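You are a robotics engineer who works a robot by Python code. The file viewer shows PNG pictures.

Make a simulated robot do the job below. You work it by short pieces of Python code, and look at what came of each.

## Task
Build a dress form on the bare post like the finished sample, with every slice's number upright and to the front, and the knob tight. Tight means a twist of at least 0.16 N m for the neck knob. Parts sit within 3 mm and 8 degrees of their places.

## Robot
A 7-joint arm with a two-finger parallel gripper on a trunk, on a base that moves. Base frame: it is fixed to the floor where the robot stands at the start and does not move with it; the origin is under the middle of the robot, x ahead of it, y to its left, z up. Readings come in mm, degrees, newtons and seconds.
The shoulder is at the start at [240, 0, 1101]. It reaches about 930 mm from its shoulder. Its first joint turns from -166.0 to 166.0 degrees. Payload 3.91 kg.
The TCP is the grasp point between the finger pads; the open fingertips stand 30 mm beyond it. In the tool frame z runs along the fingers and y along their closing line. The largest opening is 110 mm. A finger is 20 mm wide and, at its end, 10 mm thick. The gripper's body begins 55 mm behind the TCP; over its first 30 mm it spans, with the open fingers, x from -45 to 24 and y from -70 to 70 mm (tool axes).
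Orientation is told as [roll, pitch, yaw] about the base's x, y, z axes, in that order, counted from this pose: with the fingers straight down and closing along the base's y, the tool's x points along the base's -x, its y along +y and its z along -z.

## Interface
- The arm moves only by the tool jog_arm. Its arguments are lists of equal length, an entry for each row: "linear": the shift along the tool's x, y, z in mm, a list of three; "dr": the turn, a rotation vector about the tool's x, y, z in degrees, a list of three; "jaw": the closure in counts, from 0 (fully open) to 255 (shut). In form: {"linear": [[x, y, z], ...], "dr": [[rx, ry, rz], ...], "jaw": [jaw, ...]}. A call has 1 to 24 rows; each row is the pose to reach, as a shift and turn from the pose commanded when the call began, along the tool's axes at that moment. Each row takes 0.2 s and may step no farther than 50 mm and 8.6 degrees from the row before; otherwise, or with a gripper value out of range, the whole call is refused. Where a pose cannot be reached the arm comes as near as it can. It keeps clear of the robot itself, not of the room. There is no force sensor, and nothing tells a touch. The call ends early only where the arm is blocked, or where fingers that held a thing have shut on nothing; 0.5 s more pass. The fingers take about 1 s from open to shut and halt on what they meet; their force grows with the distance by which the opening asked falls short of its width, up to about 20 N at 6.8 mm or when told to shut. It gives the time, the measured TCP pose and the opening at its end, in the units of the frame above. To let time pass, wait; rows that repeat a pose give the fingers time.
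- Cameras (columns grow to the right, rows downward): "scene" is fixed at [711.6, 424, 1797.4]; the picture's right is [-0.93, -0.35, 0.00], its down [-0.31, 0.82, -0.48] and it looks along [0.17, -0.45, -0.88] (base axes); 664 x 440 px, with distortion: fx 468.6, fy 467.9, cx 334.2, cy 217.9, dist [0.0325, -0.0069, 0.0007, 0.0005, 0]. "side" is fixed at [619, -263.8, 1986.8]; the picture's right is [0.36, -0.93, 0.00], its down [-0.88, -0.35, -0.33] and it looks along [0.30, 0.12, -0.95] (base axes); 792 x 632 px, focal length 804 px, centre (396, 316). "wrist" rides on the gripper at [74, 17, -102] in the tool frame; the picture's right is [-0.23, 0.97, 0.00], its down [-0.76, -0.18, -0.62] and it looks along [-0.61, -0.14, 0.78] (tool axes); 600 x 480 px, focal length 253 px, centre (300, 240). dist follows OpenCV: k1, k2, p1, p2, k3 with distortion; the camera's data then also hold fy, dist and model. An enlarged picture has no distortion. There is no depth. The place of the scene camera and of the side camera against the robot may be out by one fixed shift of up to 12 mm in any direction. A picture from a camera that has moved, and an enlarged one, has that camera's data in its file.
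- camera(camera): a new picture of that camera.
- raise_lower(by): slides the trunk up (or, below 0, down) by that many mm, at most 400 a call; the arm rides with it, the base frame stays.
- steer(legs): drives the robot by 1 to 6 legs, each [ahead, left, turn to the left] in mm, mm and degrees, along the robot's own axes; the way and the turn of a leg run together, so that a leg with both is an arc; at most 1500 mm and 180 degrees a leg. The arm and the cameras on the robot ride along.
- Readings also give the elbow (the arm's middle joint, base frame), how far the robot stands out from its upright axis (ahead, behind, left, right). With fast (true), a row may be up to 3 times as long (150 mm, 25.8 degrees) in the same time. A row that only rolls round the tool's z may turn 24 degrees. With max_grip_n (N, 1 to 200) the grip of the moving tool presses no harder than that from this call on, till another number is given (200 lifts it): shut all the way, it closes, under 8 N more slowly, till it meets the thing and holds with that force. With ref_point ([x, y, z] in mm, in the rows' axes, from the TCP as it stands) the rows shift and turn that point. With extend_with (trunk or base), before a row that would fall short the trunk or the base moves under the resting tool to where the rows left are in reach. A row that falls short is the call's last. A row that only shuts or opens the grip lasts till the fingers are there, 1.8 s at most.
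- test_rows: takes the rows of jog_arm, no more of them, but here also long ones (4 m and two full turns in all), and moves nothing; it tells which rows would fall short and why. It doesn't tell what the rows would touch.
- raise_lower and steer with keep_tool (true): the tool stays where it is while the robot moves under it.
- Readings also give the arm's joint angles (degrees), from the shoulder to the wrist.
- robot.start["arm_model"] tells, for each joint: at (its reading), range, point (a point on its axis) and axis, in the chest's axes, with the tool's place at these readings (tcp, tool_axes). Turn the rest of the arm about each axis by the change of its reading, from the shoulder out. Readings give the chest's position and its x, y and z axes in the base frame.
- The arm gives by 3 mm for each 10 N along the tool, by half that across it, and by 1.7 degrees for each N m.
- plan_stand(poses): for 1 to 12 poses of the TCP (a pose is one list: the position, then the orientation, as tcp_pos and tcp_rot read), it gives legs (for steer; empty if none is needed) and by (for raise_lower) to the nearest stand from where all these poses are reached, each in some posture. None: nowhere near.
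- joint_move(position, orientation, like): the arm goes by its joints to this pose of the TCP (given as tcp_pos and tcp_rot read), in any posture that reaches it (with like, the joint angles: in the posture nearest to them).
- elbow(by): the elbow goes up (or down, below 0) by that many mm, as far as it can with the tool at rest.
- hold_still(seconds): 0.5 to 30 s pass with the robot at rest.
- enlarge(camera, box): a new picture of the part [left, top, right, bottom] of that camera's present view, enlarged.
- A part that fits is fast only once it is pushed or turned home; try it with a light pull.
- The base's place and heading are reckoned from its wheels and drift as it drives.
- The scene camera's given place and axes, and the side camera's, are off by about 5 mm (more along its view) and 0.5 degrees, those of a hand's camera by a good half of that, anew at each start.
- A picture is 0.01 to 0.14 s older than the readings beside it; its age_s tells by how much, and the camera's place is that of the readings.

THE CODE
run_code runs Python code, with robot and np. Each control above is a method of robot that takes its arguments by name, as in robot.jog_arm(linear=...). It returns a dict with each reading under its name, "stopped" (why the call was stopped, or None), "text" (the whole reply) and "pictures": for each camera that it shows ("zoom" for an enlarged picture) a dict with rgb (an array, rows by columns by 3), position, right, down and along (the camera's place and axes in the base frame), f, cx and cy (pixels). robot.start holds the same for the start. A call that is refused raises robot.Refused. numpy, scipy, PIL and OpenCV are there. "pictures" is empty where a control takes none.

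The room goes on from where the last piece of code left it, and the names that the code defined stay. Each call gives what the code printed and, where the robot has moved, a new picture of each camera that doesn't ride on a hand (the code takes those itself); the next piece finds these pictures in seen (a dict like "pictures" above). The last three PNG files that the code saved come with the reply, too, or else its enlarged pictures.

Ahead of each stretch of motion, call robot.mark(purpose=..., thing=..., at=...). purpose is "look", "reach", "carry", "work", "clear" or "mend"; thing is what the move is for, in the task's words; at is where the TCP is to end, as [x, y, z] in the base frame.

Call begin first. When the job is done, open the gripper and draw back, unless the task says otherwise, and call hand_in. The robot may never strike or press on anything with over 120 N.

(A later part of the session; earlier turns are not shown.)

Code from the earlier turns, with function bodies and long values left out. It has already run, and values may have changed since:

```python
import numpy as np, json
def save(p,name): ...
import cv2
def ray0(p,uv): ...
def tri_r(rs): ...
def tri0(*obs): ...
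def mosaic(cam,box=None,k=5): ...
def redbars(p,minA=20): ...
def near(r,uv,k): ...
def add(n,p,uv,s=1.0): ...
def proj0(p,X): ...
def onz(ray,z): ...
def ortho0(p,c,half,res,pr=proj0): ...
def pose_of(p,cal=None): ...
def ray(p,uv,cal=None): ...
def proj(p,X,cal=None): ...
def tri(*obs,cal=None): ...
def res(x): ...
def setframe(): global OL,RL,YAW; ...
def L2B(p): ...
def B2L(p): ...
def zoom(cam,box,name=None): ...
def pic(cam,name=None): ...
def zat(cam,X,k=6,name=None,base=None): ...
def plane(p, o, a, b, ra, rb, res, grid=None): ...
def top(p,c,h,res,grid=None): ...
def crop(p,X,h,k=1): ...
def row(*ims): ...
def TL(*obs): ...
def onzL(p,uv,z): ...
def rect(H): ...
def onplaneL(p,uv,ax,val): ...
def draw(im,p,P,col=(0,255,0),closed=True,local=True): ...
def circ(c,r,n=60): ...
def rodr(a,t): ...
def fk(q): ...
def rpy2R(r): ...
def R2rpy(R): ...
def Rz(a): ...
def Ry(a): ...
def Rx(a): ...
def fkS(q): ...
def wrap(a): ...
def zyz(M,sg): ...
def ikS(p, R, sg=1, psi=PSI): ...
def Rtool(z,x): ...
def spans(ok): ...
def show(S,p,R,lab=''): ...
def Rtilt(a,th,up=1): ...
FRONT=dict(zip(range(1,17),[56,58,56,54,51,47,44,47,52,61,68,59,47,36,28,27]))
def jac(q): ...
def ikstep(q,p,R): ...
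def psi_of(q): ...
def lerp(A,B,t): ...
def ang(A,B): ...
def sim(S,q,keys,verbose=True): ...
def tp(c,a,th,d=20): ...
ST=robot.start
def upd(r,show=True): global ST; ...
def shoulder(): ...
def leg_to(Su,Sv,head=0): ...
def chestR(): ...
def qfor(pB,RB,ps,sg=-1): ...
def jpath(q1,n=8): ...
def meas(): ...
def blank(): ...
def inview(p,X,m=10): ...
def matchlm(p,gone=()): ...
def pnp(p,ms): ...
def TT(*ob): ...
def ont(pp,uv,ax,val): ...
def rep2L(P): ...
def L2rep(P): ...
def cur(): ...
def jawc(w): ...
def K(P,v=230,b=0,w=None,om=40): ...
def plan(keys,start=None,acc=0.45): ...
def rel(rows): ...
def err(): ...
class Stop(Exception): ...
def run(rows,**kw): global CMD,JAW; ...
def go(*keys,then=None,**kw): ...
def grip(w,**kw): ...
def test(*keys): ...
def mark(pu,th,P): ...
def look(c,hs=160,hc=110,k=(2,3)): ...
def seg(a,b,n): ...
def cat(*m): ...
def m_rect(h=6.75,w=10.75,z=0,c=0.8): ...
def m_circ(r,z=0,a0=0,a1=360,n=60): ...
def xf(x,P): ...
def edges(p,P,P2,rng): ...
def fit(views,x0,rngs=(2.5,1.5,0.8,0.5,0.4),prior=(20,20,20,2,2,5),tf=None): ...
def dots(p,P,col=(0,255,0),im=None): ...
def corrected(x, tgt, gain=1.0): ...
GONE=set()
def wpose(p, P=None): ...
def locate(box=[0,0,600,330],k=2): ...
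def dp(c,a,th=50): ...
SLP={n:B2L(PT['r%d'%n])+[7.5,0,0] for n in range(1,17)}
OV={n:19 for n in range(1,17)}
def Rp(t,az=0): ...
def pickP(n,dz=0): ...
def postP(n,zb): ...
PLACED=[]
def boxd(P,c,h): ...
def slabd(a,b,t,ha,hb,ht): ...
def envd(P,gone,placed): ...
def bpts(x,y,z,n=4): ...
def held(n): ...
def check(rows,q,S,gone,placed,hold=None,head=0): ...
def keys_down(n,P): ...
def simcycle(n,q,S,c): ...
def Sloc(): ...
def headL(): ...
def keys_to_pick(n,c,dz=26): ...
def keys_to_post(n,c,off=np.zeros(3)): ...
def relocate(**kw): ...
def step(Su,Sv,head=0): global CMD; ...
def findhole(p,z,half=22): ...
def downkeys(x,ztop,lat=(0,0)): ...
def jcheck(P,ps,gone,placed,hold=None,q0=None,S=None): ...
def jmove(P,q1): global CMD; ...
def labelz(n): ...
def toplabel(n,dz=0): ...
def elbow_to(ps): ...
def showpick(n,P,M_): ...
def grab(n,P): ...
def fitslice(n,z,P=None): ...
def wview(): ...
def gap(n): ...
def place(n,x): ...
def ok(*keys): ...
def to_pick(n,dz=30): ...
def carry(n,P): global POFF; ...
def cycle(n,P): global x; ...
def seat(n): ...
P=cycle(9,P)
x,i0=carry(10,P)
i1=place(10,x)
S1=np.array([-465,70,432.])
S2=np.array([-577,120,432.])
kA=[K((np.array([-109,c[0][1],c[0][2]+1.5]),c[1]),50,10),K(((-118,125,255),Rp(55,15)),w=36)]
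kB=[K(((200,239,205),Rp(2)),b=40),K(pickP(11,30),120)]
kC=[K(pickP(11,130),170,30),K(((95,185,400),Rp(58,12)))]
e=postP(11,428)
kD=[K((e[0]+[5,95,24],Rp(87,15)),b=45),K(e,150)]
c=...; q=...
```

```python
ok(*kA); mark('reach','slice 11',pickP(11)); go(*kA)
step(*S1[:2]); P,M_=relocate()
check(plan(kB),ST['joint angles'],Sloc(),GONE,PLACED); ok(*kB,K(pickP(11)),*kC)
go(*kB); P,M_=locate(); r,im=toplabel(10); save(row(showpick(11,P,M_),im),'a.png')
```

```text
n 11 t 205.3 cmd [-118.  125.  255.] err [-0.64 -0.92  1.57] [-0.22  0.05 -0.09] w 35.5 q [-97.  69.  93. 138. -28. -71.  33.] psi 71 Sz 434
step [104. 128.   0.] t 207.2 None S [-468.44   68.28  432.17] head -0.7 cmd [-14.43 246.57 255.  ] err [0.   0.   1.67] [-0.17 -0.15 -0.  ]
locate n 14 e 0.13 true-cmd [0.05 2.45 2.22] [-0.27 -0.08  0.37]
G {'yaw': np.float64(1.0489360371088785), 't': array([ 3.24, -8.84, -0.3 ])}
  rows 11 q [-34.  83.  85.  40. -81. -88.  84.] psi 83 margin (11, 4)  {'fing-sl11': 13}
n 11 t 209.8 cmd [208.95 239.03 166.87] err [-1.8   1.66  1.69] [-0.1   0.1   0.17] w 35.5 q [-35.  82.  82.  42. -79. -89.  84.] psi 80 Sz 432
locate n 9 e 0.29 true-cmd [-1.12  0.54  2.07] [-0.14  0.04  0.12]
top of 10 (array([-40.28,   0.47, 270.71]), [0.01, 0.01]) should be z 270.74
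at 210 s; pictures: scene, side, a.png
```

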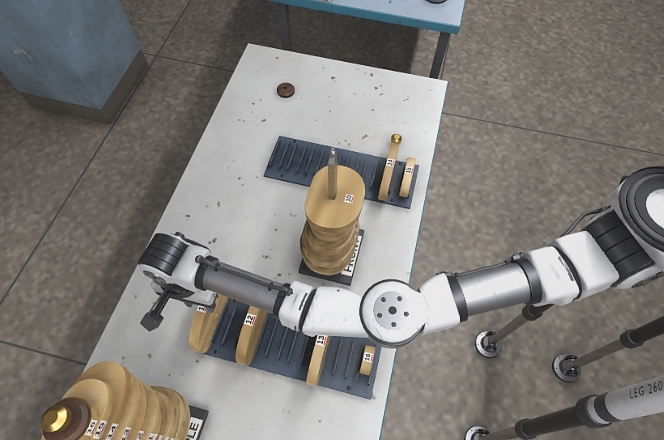

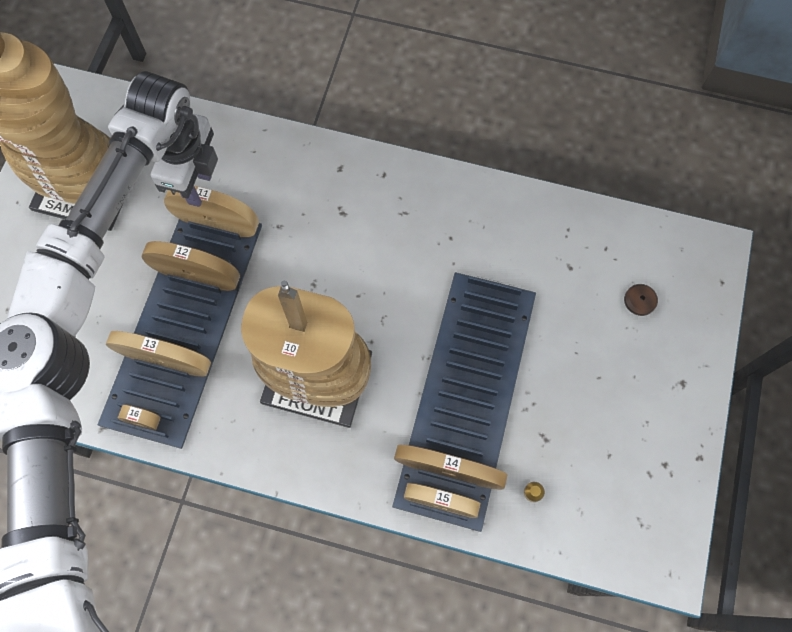

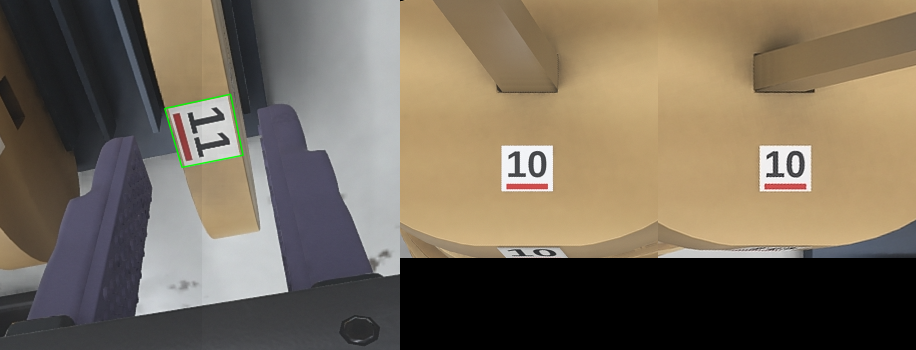

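```python
grab(11,P); c=cur(); kC[0]['p']=c[0]+[0,0,130]
go(*kC); step(*S2[:2]); P,M_=relocate()
check(plan(kD),ST['joint angles'],Sloc(),GONE,PLACED,11); ok(*kD,K(postP(11,seat(11)+16)))
go(*kD); x,i0=fitslice(11,449); save(i0,'a.png'); POFF=-0.5*(x[:3]-[0,0,449])
assert np.abs(x[:2]).max()<8 and np.abs(x[3:6]).max()<2.5
i1=place(11,x); P,im=to_pick(12)
save(cv2.resize(row(i0,i1,im),None,fx=.7,fy=.7,interpolation=cv2.INTER_AREA),'a.png')
```

```text
n 4 t 211.7 cmd [210.06 238.5  134.81] err [-1.53  1.97  1.06] [-0.   -0.    0.07] w 20.7 q [-34.  80.  85.  39. -80. -86.  85.] psi 82 Sz 433
n 13 t 214.8 cmd [ 95. 185. 400.] err [-0.47  2.24  2.37] [-0.37 -0.18  0.07] w 20.6 q [-72.  87.  76. 123. -44. -76.  26.] psi 80 Sz 430
step [-110.   52.    0.] t 216.6 None S [-574.69  119.55  430.47] head -0.0 cmd [-14.52 236.38 400.  ] err [0.   0.   0.77] [-0.17 -0.14  0.  ]
locate n 15 e 0.09 true-cmd [-0.31  0.98  1.3 ] [-0.25 -0.09 -0.17]
G {'yaw': np.float64(0.8781666470876635), 't': array([ 2.2, -5.4, -0.3])}
  rows 9 q [-47.  90.  89. 139.  -1. -92.   1.] psi 90 margin (7, 4)  {'held-post': 10}
n 9 t 218.8 cmd [-79.   -0.  438.5] err [0.94 0.58 2.07] [-0.   0.  -0.3] w 20.6 q [-48.  90.  88. 139.  -1. -92.   2.] psi 89 Sz 432
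hole [  2.1    1.95 450.77] [0.06, 0.06] 0.95 0.91
fit [  2.23   1.9  450.66   0.09   0.14   0.11  76.45  68.45  52.86   2.36   0.23] inl 0.91 med 0.059
tool rot [-0.    0.25 -0.3 ]
n 9 t 221.1 cmd [-81.21  -1.8  295.28] err [ 0.17 -0.56 -0.22] [-0.23 -0.29  0.09] w 20.6 q [-46.  81. 112. 134.  22. -92.  -9.] psi 90 Sz 431
n 1 t 222.7 cmd [-81.21  -1.8  295.28] err [-1.68 -0.99 -0.92] [-0.13  0.31 -0.01] w 26.3 q [-46.  81. 112. 135.  21. -92.  -9.] psi 90 Sz 431
  rows 18 q [-30.  87.  99.  41. -95. -82.  79.] psi 98 margin (2, 4)  {'fing-sl12': 13, 'fing-st9': 19}
n 18 t 227.0 cmd [109.42 239.01 158.75] err [-1.16 -0.91  2.71] [-0.5  0.  -0.3] w 35.6 q [-31.  86.  95.  41. -92. -84.  79.] psi 94 Sz 433
locate n 9 e 0.26 true-cmd [-1.25 -0.58  3.77] [-0.4   0.07 -0.12]
top of 11 (array([-43.73,  -0.54, 291.7 ]), [0.0, 0.0]) should be z 291.6
at 227 s; pictures: scene, side, a.png
```

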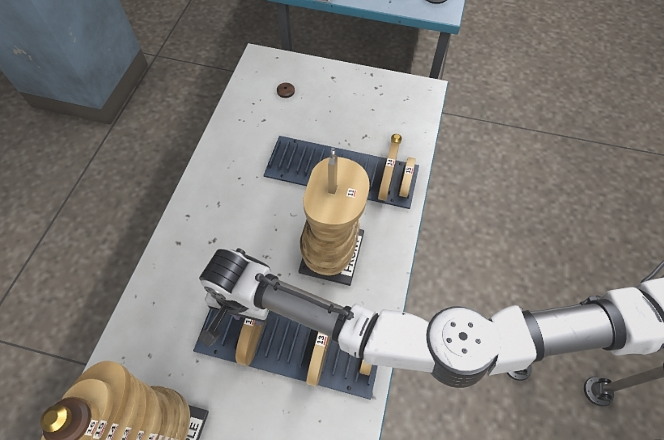

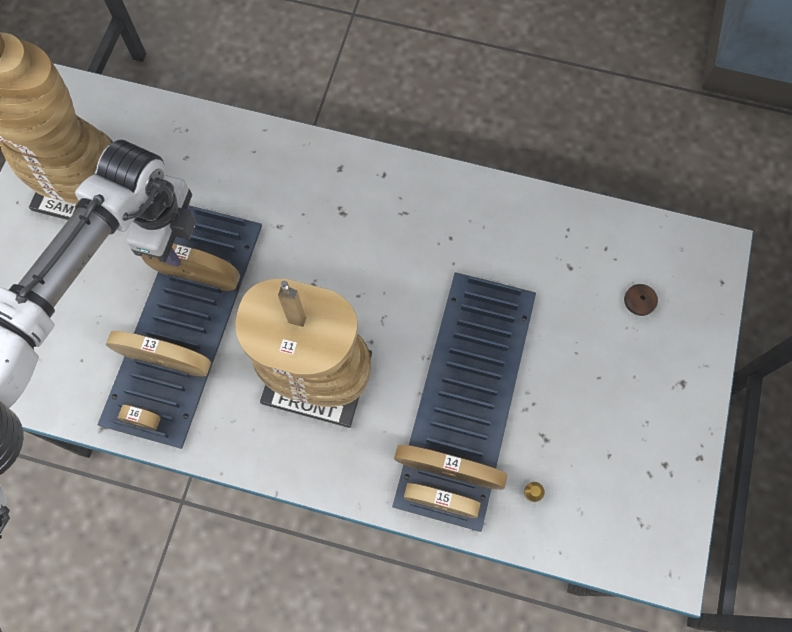

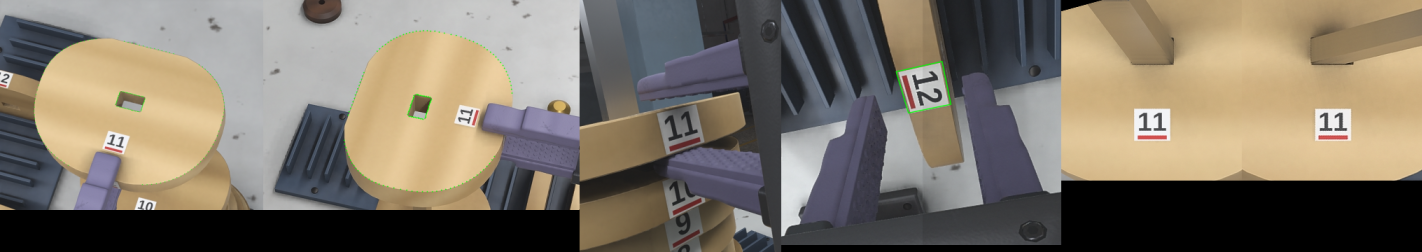

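```python
def gap(n): return 16 if FRONT[n-1]<FRONT[n]-OV[n]+19 else 21.5
def keys_to_pick(n,c,dz=26):
    sgn=np.sign(SLP[n][1]);u=SLP[n][0]; p=pickP(n,dz)[0]; z=c[0][2]
    zc=max([SLP[m][2] for m in SLP if m>=n and SLP[m][1]*sgn>0 and SLP[m][0]<=u])+30+35
    fr=max(FRONT[n-1]+18,FRONT[n-2]+10)
    k=[K((np.array([-(fr+30),c[0][1],z+0.5]),c[1]),60,10)]
    k.append(K(((-125,sgn*175,z-45),Rp(50,sgn*14)),b=90,w=36))
    k.append(K(((u-3,p[1]-sgn*2,max(zc+15,p[2]+30)),Rp(2)),b=35))
    k.append(K(pickP(n,dz),120))
    return k
def to_pick(n,dz=30):
    c=cur(); ks=keys_to_pick(n,c,dz); ks[0]['p'][2]+=1.0; ks[0]['v']=50
    rows=plan(ks); i=next(i for i,r in enumerate(rows) if r[0][0][0]<c[0][0]-30)
    check(rows[i:],ST['joint angles'],Sloc(),GONE,PLACED,head=headL()); ok(*ks)
    mark('reach','slice %d'%n,pickP(n)); go(*ks)
    P,M_=locate(); r,im=toplabel(n-1); return P,row(showpick(n,P,M_),im)
for n in(13,14,15,16):
    c=postP(n-1,seat(n-1)+21); rows=plan(keys_to_pick(n,c),c); i=next(i for i,r in enumerate(rows) if r[0][0][0]<c[0][0]-30)
    check(rows[i:],ikS(c[0]-Sloc(),c[1],-1,np.array([95.]))[0][0],Sloc(),set(range(1,n)),list(range(1,n)))
P=cycle(12,P)
```

```text
rows 16 q [-57.  88. 101.  91. -88. -79.  56.] psi 96 margin (2, 4)  {'fing-st11': 5, 'fing-sl13': 10, 'fing-st12': 13}
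  rows 16 q [ -1.  70.  80.  75. -68. -94.  19.] psi 70 margin (7, 4)  {'fing-st12': 4, 'fing-sl14': 10, 'fing-st13': 13, 'fing-st11': 16}
  rows 16 q [ -4.  68.  83.  85. -67. -94.  11.] psi 70 margin (8, 4)  {'fing-st13': 4, 'fing-sl15': 12, 'fing-st14': 13, 'fing-st12': 16}
  rows 16 q [-71.  83. 104. 110. -78. -80.  49.] psi 92 margin (3, 4)  {'fing-st14': 7, 'fing-sl16': 12, 'fing-st15': 14, 'fing-st13': 17}
n 5 t 229.4 cmd [110.68 239.59 124.99] err [ 0.81 -0.28  1.58] [-0.4  0.1 -0.3] w 20.5 q [-29.  83.  95.  37. -90. -81.  81.] psi 93 Sz 433
  rows 19 q [-47. 101.  93. 138.  -5. -91. -11.] psi 102 margin (8, 4)  {'held-rackL': -8, 'held-post': 9, 'held-table': 14}
n 19 t 233.8 cmd [-71.11  -0.95 437.67] err [-2.83 -1.76  1.5 ] [-0.1 -0.2 -0.1] w 20.5 q [-46. 105.  94. 138.  -7. -90. -14.] psi 105 Sz 431
hole [ -3.76  -1.26 448.48] [0.14, 0.14] 0.87 0.96
fit [ -3.73  -1.3  448.46  -0.02   0.07   0.33  77.43  59.53  53.58   2.36   0.16] inl 0.90 med 0.057
tool rot [-0.1   0.05 -0.1 ]
n 8 t 235.8 cmd [-67.38   0.66 323.1 ] err [-1.4  -0.74  1.27] [-0.12 -0.14 -0.43] w 20.5 q [-42.  96. 113. 135.  11. -93. -21.] psi 105 Sz 432
n 1 t 237.4 cmd [-67.38   0.66 323.1 ] err [-1.47  0.67 -1.63] [0.08 0.85 0.07] w 28.2 q [-42.  96. 112. 135.  10. -93. -20.] psi 105 Sz 432
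  rows 16 q [-56.  96. 108.  91. -96. -72.  56.] psi 107 margin (1, 4)  {'fing-st11': 7, 'fing-sl13': 13, 'fing-st12': 15}
n 19 t 241.6 cmd [-40.03 239.04 144.91] err [ 1.57 -0.9  -0.04] [-0.3 -0.2 -0.4] w 35.7 q [-56.  96. 108.  91. -97. -71.  57.] psi 108 Sz 431
locate n 3 e 0.01 true-cmd [ 0.79 -1.33  2.44] [-0.26 -0.21 -0.19]
top of 12 (array([-39.13,   0.28, 312.6 ]), [0.01, 0.01]) should be z 312.46
at 242 s; pictures: scene, side, a.png
```

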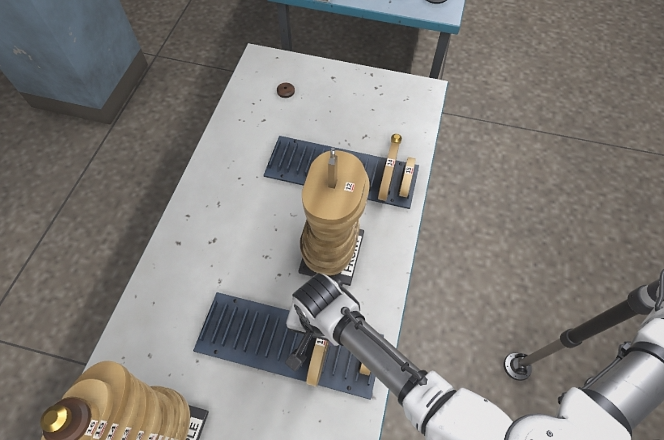

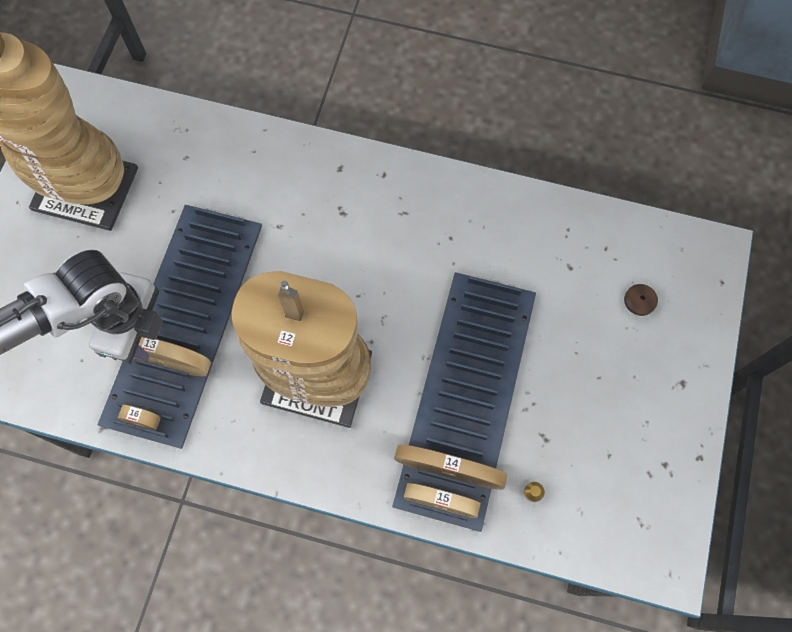

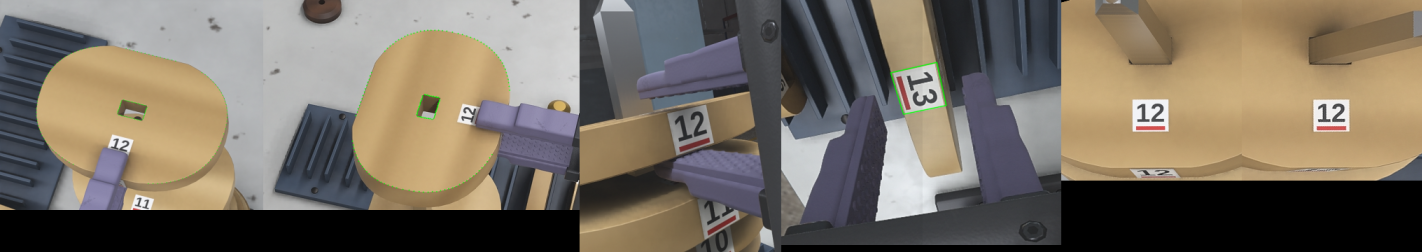

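```python
P=cycle(13,P)
```

```text
n 5 t 243.7 cmd [-40.83 240.37 112.47] err [ 0.55 -1.26  1.3 ] [-0.3 -0.2 -0.3] w 20.7 q [-55.  93. 110.  90. -94. -70.  57.] psi 107 Sz 431
  rows 18 q [-46. 110.  97. 135.  -9. -87. -19.] psi 111 margin (9, 4)  {'held-rackL': -7, 'held-post': 10, 'held-table': 15, 'fing-post': 20}
n 18 t 248.3 cmd [-56.51  -0.04 438.04] err [ 1.03 -1.67  1.62] [-0.2 -0.   0. ] w 20.7 q [-46. 107.  95. 136.  -8. -88. -16.] psi 108 Sz 430
hole [  2.16  -0.05 448.43] [0.04, 0.04] 0.97 0.93
fit [  2.14   0.02 448.38  -0.19  -0.14   0.41  80.45  47.63  51.37   2.36  -0.55] inl 0.91 med 0.056
tool rot [-0.2   0.25  0.  ]
n 8 t 250.5 cmd [-58.66   0.3  344.59] err [ 0.48 -0.95  1.27] [-0.15  0.09 -0.17] w 20.7 q [-43. 100. 110. 134.   6. -91. -21.] psi 107 Sz 429
n 1 t 251.2 cmd [-58.66   0.3  344.59] err [ 0.3  -0.64  1.17] [-0.25  0.39 -0.07] w 26.4 q [-43. 100. 109. 134.   6. -91. -21.] psi 107 Sz 428
  rows 16 q [ -2.  78.  89.  76. -78. -88.  16.] psi 82 margin (6, 4)  {'fing-st12': 8, 'fing-sl14': 13, 'fing-st11': 16, 'fing-st13': 18}
n 19 t 255.5 cmd [ -89.73 -239.11  127.89] err [-0.38 -0.82  2.68] [-0.2 -0.4 -0.1] w 35.7 q [ -2.  78.  89.  76. -78. -88.  16.] psi 82 Sz 431
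locate n 5 e 0.13 true-cmd [1.37 1.03 4.45] [-0.2  -0.42 -0.05]
top of 13 (array([-33.56,   0.23, 333.47]), [0.06, 0.06]) should be z 333.32
at 256 s; pictures: scene, side, a.png
```

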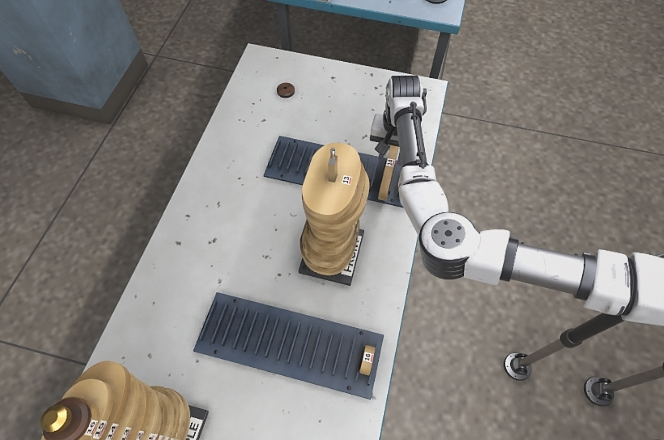

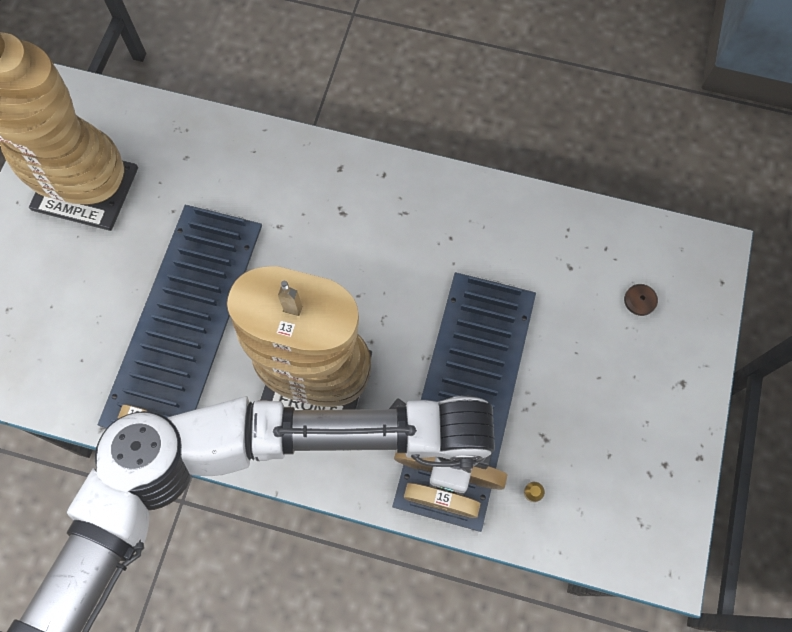

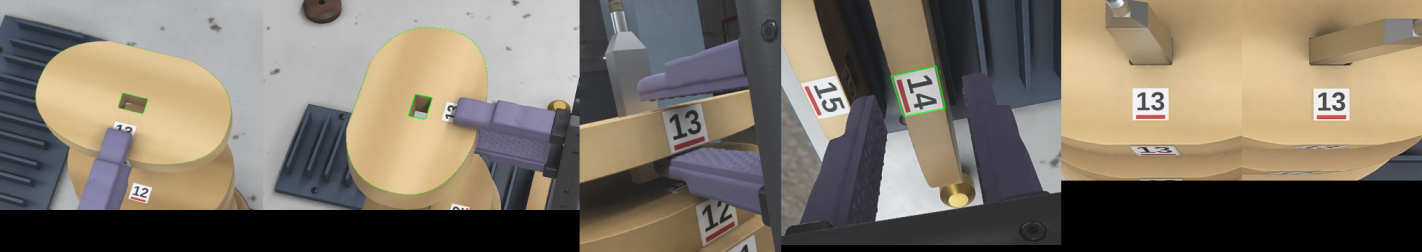

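```python
def keys_to_post(n,c,off=np.zeros(3)):
    sgn=np.sign(SLP[n][1]);u=SLP[n][0]; p=c[0]
    others=[SLP[m][2] for m in SLP if m>n and SLP[m][1]*sgn>0 and SLP[m][0]<u+60]
    lift=max(others+[25])-8+26
    k=[K((p+[0,0,lift],c[1]),170,min(30,lift-22))]
    k.append(K(((-95,sgn*225,350),Rp(52,sgn*14)),b=100))
    e=postP(n,434); e=(e[0]+off,e[1])
    k.append(K((e[0]+[-3,sgn*100,20],Rp(88,sgn*10)),b=50))
    k.append(K(e,150))
    return k
def findhole(p,z,half=20):
    I=top(p,(0,0,z),half,0.2).astype(np.float32)
    T=np.zeros((88,128),np.float32);T[10:-10,10:-10]=1
    wood=(I[...,0]-I[...,2]>35); med=np.median(I[wood],0); D=np.minimum(np.linalg.norm(I-med,axis=2),70).astype(np.float32)
    D[(I[...,2]-I[...,1]>12)]=0
    r=cv2.matchTemplate(D,T,cv2.TM_CCOEFF_NORMED); j=np.unravel_index(r.argmax(),r.shape)
    return proj(p,L2B([half-(j[0]+44)*.2,half-(j[1]+64)*.2,z])),r.max()
def carry(n,P):
    global POFF
    ok(K(pickP(n)),*keys_to_post(n,pickP(n),POFF),K(postP(n,seat(n)+16)))
    grab(n,P); ks=keys_to_post(n,cur(),POFF)
    check(plan(ks),ST['joint angles'],Sloc(),GONE,PLACED,n,head=headL()); go(*ks)
    assert 17<ST['gripper_width']<23
    x,im=fitslice(n,455); POFF=POFF-0.5*(x[:3]-[0,0,455])
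    if np.abs(x[:2]).max()>8 or np.abs(x[3:6]).max()>2.5: save(im,'a.png'); raise Stop('fit')
    return x,im
def downkeys(x,ztop,lat=(0,0)):
    return [K(corrected(x,(0,0,448),0.8),60,3),K(corrected(x,(0,0,ztop),0.8),60)]
P=cycle(14,P)
```

```text
n 5 t 257.4 cmd [ -91.11 -240.14   93.44] err [0.2  0.29 1.53] [-0.3 -0.3 -0.2] w 20.9 q [ -2.  76.  91.  74. -76. -84.  17.] psi 82 Sz 432
  rows 19 q [-47. 103.  93. 134.  -7. -86. -12.] psi 103 margin (13, 4)  {'held-rackR': -9, 'fing-sl15': 10, 'fing-post': 11, 'held-table': 13, 'held-post': 16}
n 19 t 261.6 cmd [-47.    -0.06 444.48] err [-0.4   2.02  1.69] [-0.2 -0.1  0. ] w 20.7 q [-47. 103.  93. 134.  -7. -86. -11.] psi 103 Sz 430
hole [ -0.32   2.6  455.79] [0.04, 0.04] 0.84 0.94
fit [ -0.28   2.66 455.78  -0.1    0.13   0.59  84.44  36.89  45.47   2.37  -0.08] inl 0.90 med 0.049
tool rot [-0.2   0.15  0.  ]
n 8 t 263.6 cmd [-46.72  -2.32 364.29] err [-0.74  1.47  0.58] [-0.18  0.    0.17] w 20.7 q [-44.  97. 105. 133.   5. -89. -16.] psi 103 Sz 429
n 1 t 264.3 cmd [-46.72  -2.32 364.29] err [-0.77  0.07  0.18] [-0.18  0.2  -0.33] w 25.6 q [-44.  97. 105. 133.   5. -88. -16.] psi 103 Sz 429
  rows 16 q [ -4.  74.  89.  86. -74. -90.   9.] psi 78 margin (8, 4)  {'fing-st13': 7, 'fing-sl15': 15, 'fing-st12': 15, 'fing-st14': 17}
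n 19 t 268.6 cmd [-139.55 -239.08  113.91] err [-0.15 -0.57  3.56] [-0.5 -0.2 -0.3] w 35.5 q [ -4.  74.  88.  86. -74. -90.   9.] psi 78 Sz 432
locate n 3 e 0.21 true-cmd [2.42 1.35 5.7 ] [-0.17 -0.12 -0.14]
top of 14 (array([-27.65,  -0.63, 354.43]), [0.07, 0.07]) should be z 354.18
at 269 s; pictures: scene, side, a.png
```

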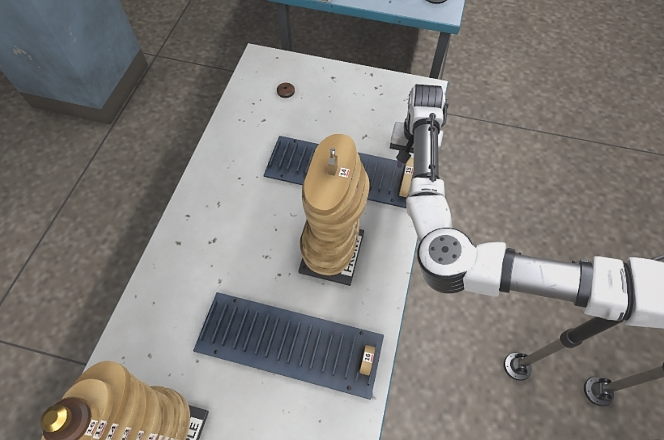

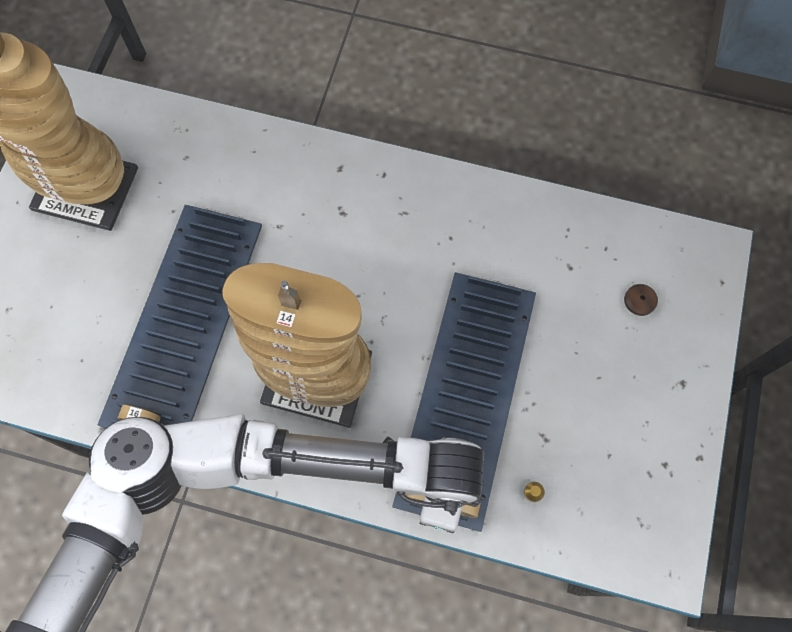

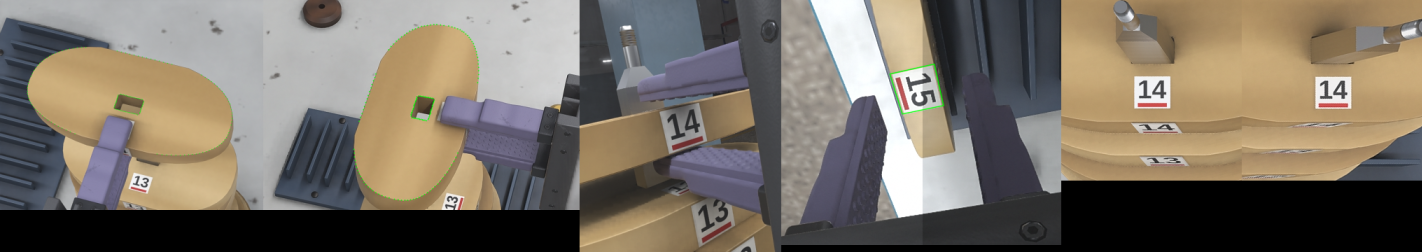

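```python
def label_locate(n,P):
    Pm=(P[0],rep2L(meas())[1]); base=wpose(pic('wrist'),Pm); z=wpose(zat('wrist',L2B(SLP[n]),6,base=base),Pm)
    m=m_rect(9.5,9 if n==16 else 11,0,1); x=fit([(z,m)],np.r_[SLP[n]+[0,0,0],0,0,0],(0.8,0.5,0.3),(5,5,5,.01,.01,.01))
    P2=(P[0]-(x[:3]-SLP[n]),Pm[1]); print('label says true-cmd',P2[0]-cur()[0]); return P2,dots(z,xf(x,m[0]))
P2,im=label_locate(15,P); save(im,'a.png')
```

```text
fit [-139.45 -239.63   71.21   -0.     -0.     -0.  ] inl 1.00 med 0.016
label says true-cmd [2.33 1.89 5.4 ]
at 269 s; pictures: a.png
```

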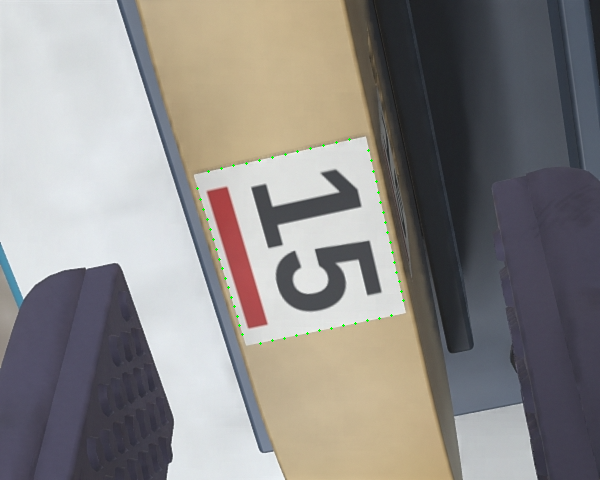

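```python
OV[15]=15;OV[16]=14.5
x,i0=carry(15,P2); save(row(i0,wview()),'a.png')
```

```text
n 5 t 270.5 cmd [-141.87 -240.98   80.51] err [ 0.53 -0.23  0.86] [-0.5 -0.2 -0.3] w 19.9 q [ -4.  71.  90.  84. -71. -87.  10.] psi 77 Sz 432
  rows 18 q [-46.  99.  92. 133.  -5. -87.  -7.] psi 99 margin (14, 4)  {'held-rackR': -10, 'fing-post': 7, 'held-table': 12, 'held-post': 16}
n 18 t 274.5 cmd [-42.86  -1.39 444.08] err [-0.58  0.57  3.08] [-0.2  0.2 -0.2] w 19.9 q [-47. 100.  91. 134.  -6. -86.  -8.] psi 99 Sz 430
hole [ -2.07   2.45 456.35] [0.01, 0.01] 0.78 0.73
fit [ -2.1    2.53 456.52  -0.26  -0.15   0.33  55.58  28.96  37.33   2.37  -0.02] inl 0.92 med 0.054
tool rot [-0.2   0.45 -0.2 ]
at 274 s; pictures: scene, side, a.png
```

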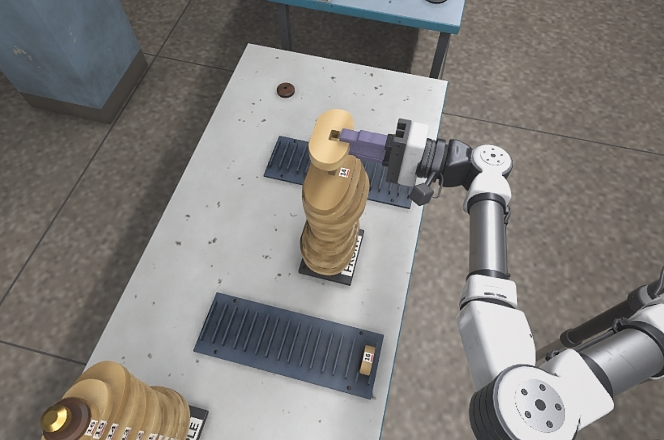

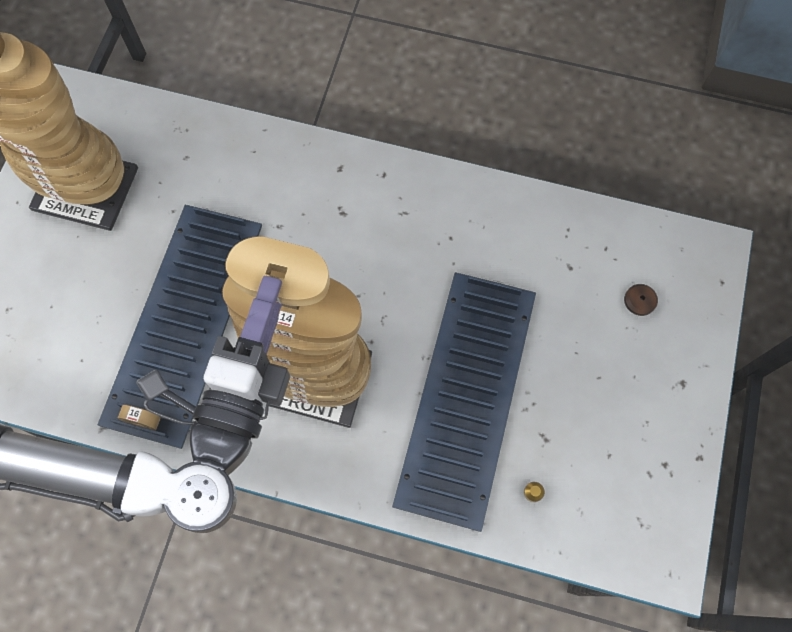

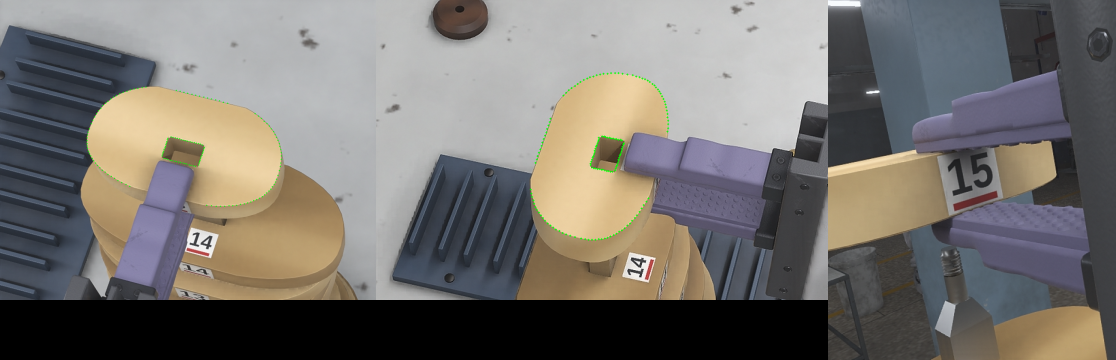

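```python
i1=place(15,x)
c=cur(); ks=keys_to_pick(16,c,30); ks[0]['p'][2]+=1.0; ks[0]['v']=50
rows=plan(ks); i=next(i for i,r in enumerate(rows) if r[0][0][0]<c[0][0]-28)
check(rows[i:],ST['joint angles'],Sloc(),GONE,PLACED,head=headL()); ok(*ks)
mark('reach','slice 16',pickP(16)); go(*ks)
r,im=toplabel(15)
M_=wpose(mosaic('wrist',[0,0,600,330],2)); print([m[0] for m in matchlm(M_,GONE)])
save(row(i1,showpick(16,None,M_),im),'a.png')
```

```text
n 6 t 276.1 cmd [-40.81  -3.68 384.17] err [-0.62  0.77  3.39] [-0.41  0.08 -0.23] w 19.9 q [-45.  94. 101. 132.   4. -87. -11.] psi 98 Sz 434
n 1 t 277.1 cmd [-40.81  -3.68 384.17] err [-0.88  1.2   1.89] [-0.51  0.08 -0.23] w 25.5 q [-45.  94. 101. 132.   4. -87. -11.] psi 98 Sz 434
  rows 15 q [-70.  87. 106. 111. -81. -76.  48.] psi 96 margin (3, 4)  {'fing-st14': 12, 'fing-st13': 17, 'fing-sl16': 17, 'fing-st15': 19}
n 18 t 281.1 cmd [-139.59  239.03  107.44] err [ 0.85 -0.33 -1.87] [-0.4  0.  -0.2] w 35.9 q [-70.  86. 106. 110. -81. -76.  48.] psi 96 Sz 435
top of 15 (array([-23.83,   0.4 , 375.3 ]), [0.06, 0.06]) should be z 375.03999999999996
['r16', 'sp124', 'sp128', 'sp129', 'sp160']
at 281 s; pictures: scene, side, a.png
```

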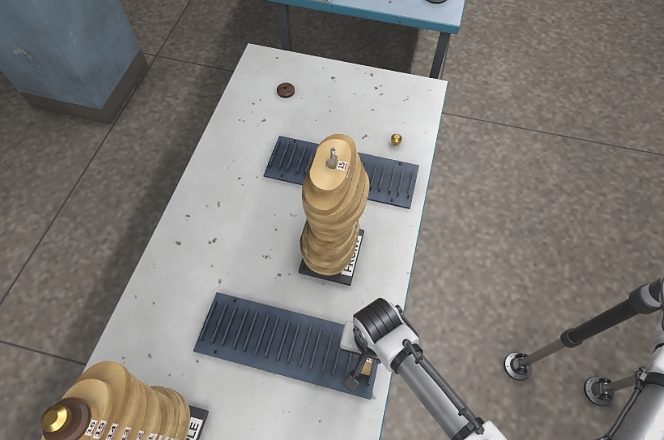

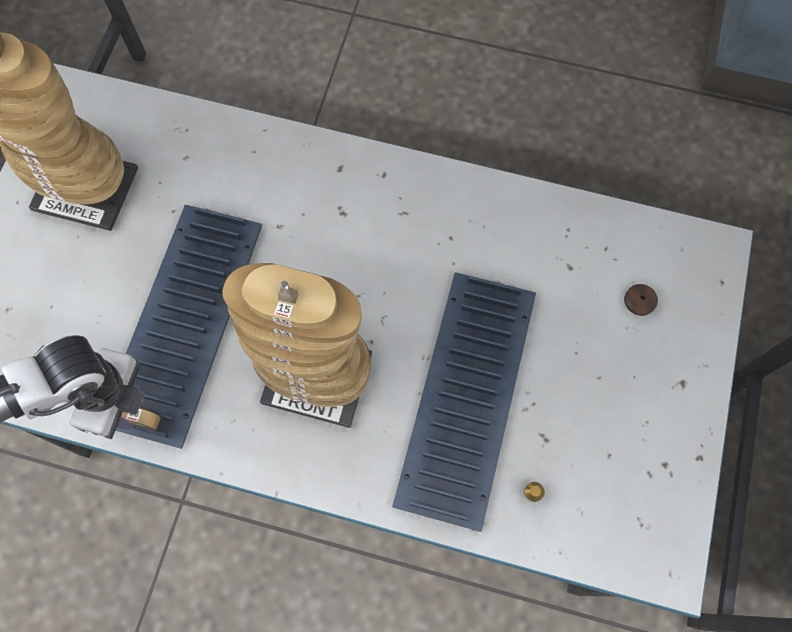

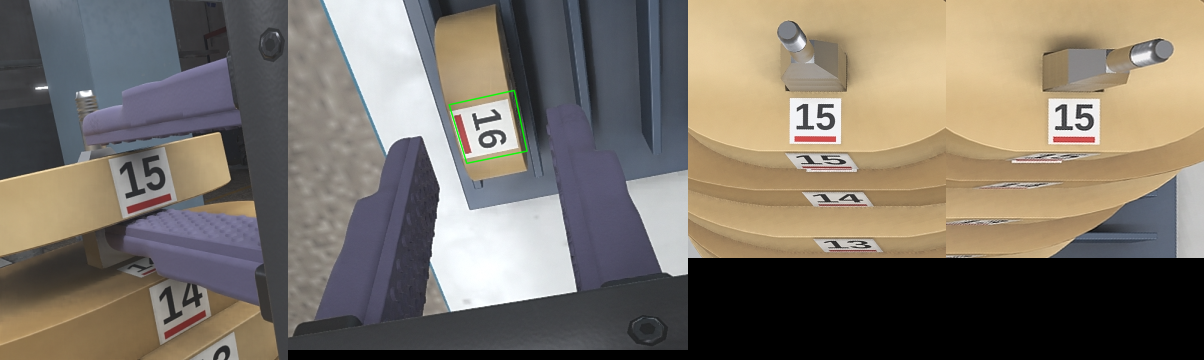

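```python
P,M_=locate(); P2,im=label_locate(16,P)
assert np.linalg.norm(P2[0]-P[0])<2.5
x,i0=carry(16,((P2[0]+P[0])/2,P2[1])); save(row(i0,wview()),'a.png')
```

```text
locate n 4 e 0.10 true-cmd [1.41 0.27 0.05] [-0.32 -0.07  0.03]
fit [-139.    238.22   60.93   -0.     -0.     -0.  ] inl 1.00 med 0.021
label says true-cmd [0.83 1.08 1.06]
n 4 t 282.8 cmd [-140.71  238.36   76.88] err [ 1.24  0.01 -1.42] [-0.2 -0.2 -0.1] w 20.5 q [-70.  84. 109. 109. -78. -74.  48.] psi 96 Sz 435
  rows 18 q [-46.  97.  91. 133.  -4. -87.  -6.] psi 97 margin (8, 4)  {'held-rackL': -5, 'fing-post': 5, 'held-post': 15, 'held-table': 17}
n 18 t 286.8 cmd [-41.31  -2.65 443.32] err [-2.32 -0.26  0.74] [-0.3  0.  -0.4] w 19.8 q [-46.  97.  91. 133.  -4. -87.  -6.] psi 97 Sz 434
hole [  0.61  -0.6  454.52] [1.11, 1.11] 0.56 0.72
Traceback (most recent call last):
  File "code61", line 4, in <module>
    x,i0=carry(16,((P2[0]+P[0])/2,P2[1])); save(row(i0,wview()),'a.png')
         ~~~~~^^^^^^^^^^^^^^^^^^^^^^^^^^^
  File "code57", line 25, in carry
    x,im=fitslice(n,455); POFF=POFF-0.5*(x[:3]-[0,0,455])
         ~~~~~~~~^^^^^^^
  File "code40", line 5, in fitslice
    assert rr[0]<0.8 and min(sa,sb)>0.55
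           ^^^^^^^^^^^^^^^^^^^^^^^^^^^^^
AssertionError
at 287 s; pictures: scene, side, 641_zoom.png, 645_zoom.png, 646_zoom.png
```

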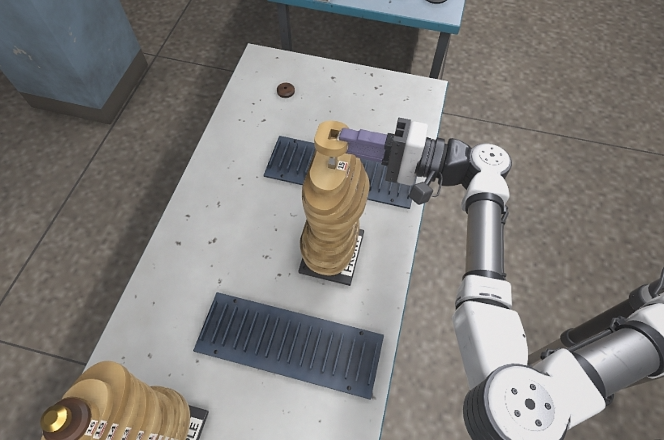

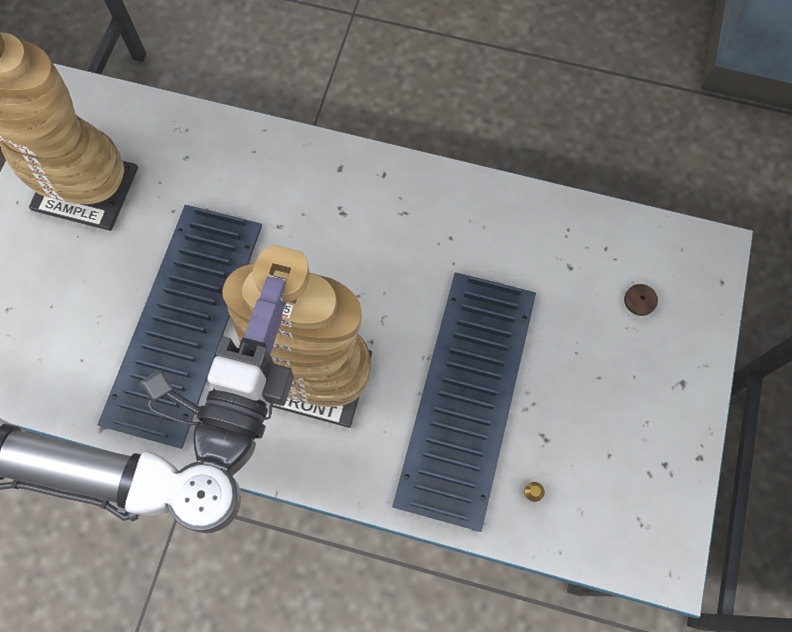

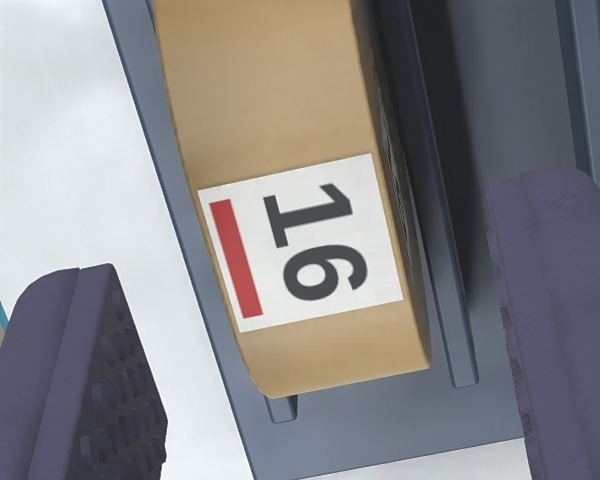

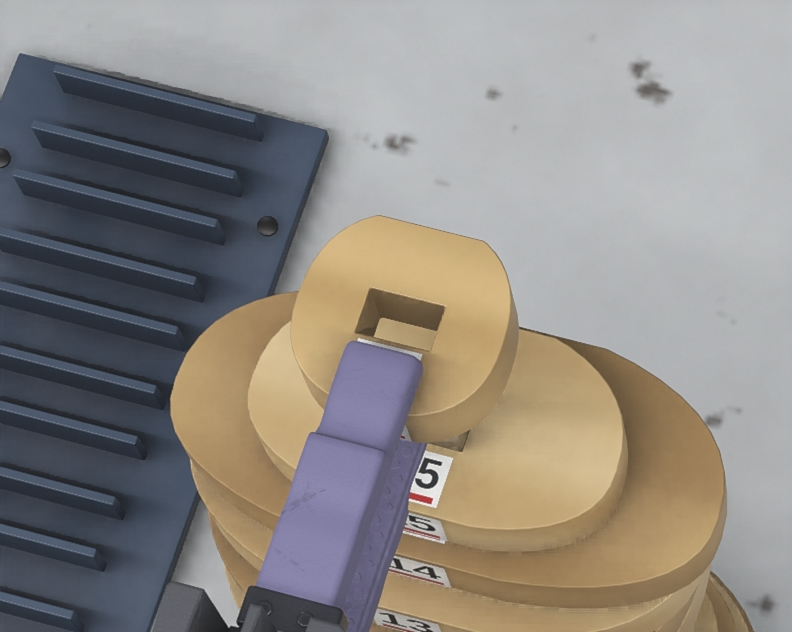

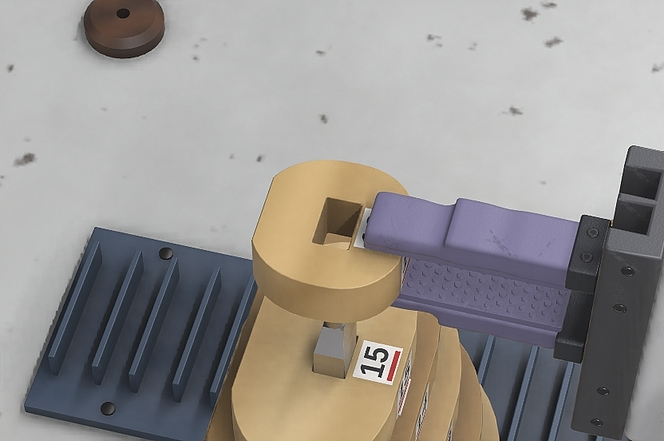

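```python
X=L2B([0,0,455]); a=zat('side',X,4); b=zat('scene',X,4.5)
H=[TL((a,u),(b,v))[0] for u,v in(((370,288),(312,243)),((354,334),(349,250)),((431,352),(362,204)),((446,306),(326,197)))]; print(rect(H))
mr=cat(m_rect(),seg((27,-12,0),(27,12,0),14)); x=fit([(a,mr),(b,mr)],np.r_[rect(H)[0],-0.25,0,0.1],(0.8,0.5,0.4),(5,5,5,.05,.05,2))
save(row(crop(dict(a,rgb=dots(a,xf(x,mr[0]))),X,130,1),crop(dict(b,rgb=dots(b,xf(x,mr[0]))),X,130,1)),'a.png')
# plan the cap and the knob
CAP=np.array([267.8,-479.0,0]);KN=np.array([-87.7,-371.3,0])
def Rv(a): return Rz(a)@Rtool((0,0,-1),(1,0,0))
for S in((-470,-200,432),(-500,-230,432),(-420,-330,432)):
    S=np.array(S,float);print(S)
    show(S,*dp(CAP,-20),'cap tilt'); show(S,CAP+[0,0,32],Rv(90),'cap vert')
    show(S,*dp((0,0,425),10),'cap top');show(S,*dp((0,0,425),-20),'cap top')
    for a_ in(90,180,270,0): show(S,(0,0,465),Rv(a_),'knob top %d'%a_)
    show(S,KN+[0,0,40],Rv(90),'knob')
```

```text
(array([ -0.37,  -0.53, 453.99]), np.float64(21.400538376772925), np.float64(13.658391592306666), np.float64(91.2571032949903), np.float64(90.5174579080304))
fit [ -0.24  -0.5  453.95  -0.24  -0.03   0.21] inl 0.75 med 0.078
[-470. -200.  432.]
cap tilt [ 252.24 -473.34   26.94] [[(-141, -45), (51, 141)], [(-141, -18), (15, 141)]] 54
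cap vert [ 267.8 -479.    32. ] [None, None] None
cap top [-16.3   -2.87 451.94] [[(-114, -66), (33, 114)], [(-114, -66), (33, 114)]] 129
cap top [-15.56   5.66 451.94] [[(-114, -102), (18, 114)], [(-114, -102), (111, 114)]] 118
knob top 90 [  0   0 465] [[(-111, -84), (84, 111)], [(-111, -84), (84, 111)]] 89
knob top 180 [  0   0 465] [[(-111, -84), (84, 111)], [(-111, -84), (84, 111)]] 89
knob top 270 [  0   0 465] [[(-111, -84), (84, 111)], [(-111, -84), (84, 111)]] 89
knob top 0 [  0   0 465] [[(-111, -84), (84, 111)], [(-111, -84), (84, 111)]] 89
knob [ -87.7 -371.3   40. ] [[(-144, -36), (36, 81)], [(-144, -36), (36, 144)]] 112
[-500. -230.  432.]
cap tilt [ 252.24 -473.34   26.94] [[(-141, -48), (36, 141)], [(-141, -12), (24, 141)]] 46
cap vert [ 267.8 -479.    32. ] [None, None] None
cap top [-16.3   -2.87 451.94] [[(-114, -60), (24, 114)], [(-114, -60), (24, 114)]] 121
cap top [-15.56   5.66 451.94] [[(-114, -99), (12, 114)], [(-114, -99), (12, 12), (102, 114)]] 110
knob top 90 [  0   0 465] [[(-111, -84), (84, 111)], [(-111, -84), (84, 111)]] 79
knob top 180 [  0   0 465] [[(-111, -84), (84, 111)], [(-111, -84), (84, 111)]] 79
knob top 270 [  0   0 465] [[(-111, -84), (84, 111)], [(-111, -84), (84, 111)]] 79
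knob top 0 [  0   0 465] [[(-111, -84), (84, 111)], [(-111, -84), (84, 111)]] 79
knob [ -87.7 -371.3   40. ] [[(-144, -36), (36, 108), (144, 144)], [(-144, -36), (36, 144)]] 109
[-420. -330.  432.]
cap tilt [ 252.24 -473.34   26.94] [[(-138, -93), (33, 114)], [(-138, 3), (30, 138)]] 80
cap vert [ 267.8 -479.    32. ] [None, None] None
cap top [-16.3   -2.87 451.94] [[(-114, -81), (18, 114)], [(-114, -81), (27, 114)]] 121
cap top [-15.56   5.66 451.94] [[(-114, -111), (15, 114)], [(-114, -111), (15, 114)]] 106
knob top 90 [  0   0 465] [[(-111, -84), (84, 111)], [(-111, -102), (84, 111)]] 83
knob top 180 [  0   0 465] [[(-111, -84)], [(-111, -84), (84, 111)]] 83
knob top 270 [  0   0 465] [[(-111, -102), (84, 111)], [(-111, -84), (84, 111)]] 83
knob top 0 [  0   0 465] [[(-111, -84), (84, 111)], [(-111, -84)]] 83
knob [ -87.7 -371.3   40. ] [[(-141, -39), (39, 105)], [(-141, -39), (39, 141)]] 127
at 287 s; pictures: a.png
```

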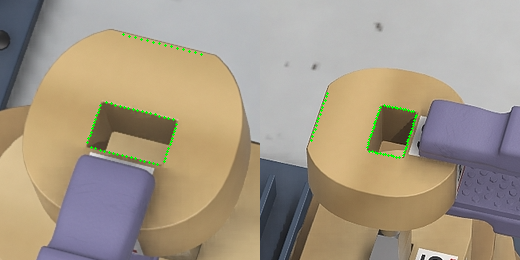

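```python
def gap(n): return 15
i1=place(16,x)
c=cur(); gcap=dp(CAP+[0,0,1.5],-20,57)
mid=lerp((c[0],c[1]),(c[0],gcap[1]),0.5)[1]
kA=[K((c[0]+[-34,0,0.7],c[1]),40,8),K(((-125,-70,335),mid),w=70)]
rows=plan(kA); i=next(i for i,r in enumerate(rows) if r[0][0][0]<c[0][0]-26)
q=check(rows[i:],ST['joint angles'],Sloc(),GONE,PLACED); test(*kA)
S3=np.array([-485,-220,433.]); d=S3-Sloc()
for t in (0.25,0.5,1): check([((kA[-1]['p']+d*t,mid),0)]*2,q,Sloc()+d*t,GONE,PLACED)
kB=[K(dp(CAP+[-15,5,75],-20,57),b=40),K(dp(CAP+[-2,1,32],-20,57),120)]
q=check(plan(kB+[K(gcap)],(kA[-1]['p']+d,mid)),q,S3,GONE,PLACED)
kC=[K(dp(CAP+[0,0,40],-20,57),100,15),K(dp((40,-260,380),-5,57),b=120),K(dp((-2,-90,445),3,57),b=50),K(dp((0,0,427),5,57),130)]
q=check(plan(kC,gcap),q,S3,GONE,PLACED)
save(i1,'a.png')
```

```text
n 5 t 288.3 cmd [-41.09  -1.99 400.28] err [-1.44  2.4   1.98] [-0.5  -0.12 -0.13] w 19.8 q [-46.  94.  98. 133.   3. -87.  -9.] psi 97 Sz 437
n 1 t 289.1 cmd [-41.09  -1.99 400.28] err [-1.76  0.02  1.88] [-0.5  -0.02 -0.23] w 25.3 q [-46.  94.  98. 133.   3. -87.  -9.] psi 97 Sz 437
  rows 10 q [-38. 111. 110. 143.  -6. -80.  17.] psi 117 margin (4, 4)  {'fing-st15': 12, 'fing-st16': 13, 'fing-st14': 18}
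13 rows: every row is in reach
  rows 2 q [-38. 111. 110. 143.  -6. -80.  17.] psi 117 margin (4, 4)  {}
  rows 2 q [-38. 111. 110. 143.  -6. -80.  17.] psi 117 margin (4, 4)  {}
  rows 2 q [-38. 111. 110. 143.  -6. -80.  17.] psi 117 margin (4, 4)  {}
  rows 13 q [  1.  85. 144.  54. -10. -21.  51.] psi 139 margin (2, 3)  {'fing-table': 2, 'body-table': 18}
  rows 21 q [-105.  120.   81.  128.  -75.  -32.  125.] psi 115 margin (0, 2)  {'fing-post': 10, 'fing-table': 12}
at 289 s; pictures: scene, side, a.png
```

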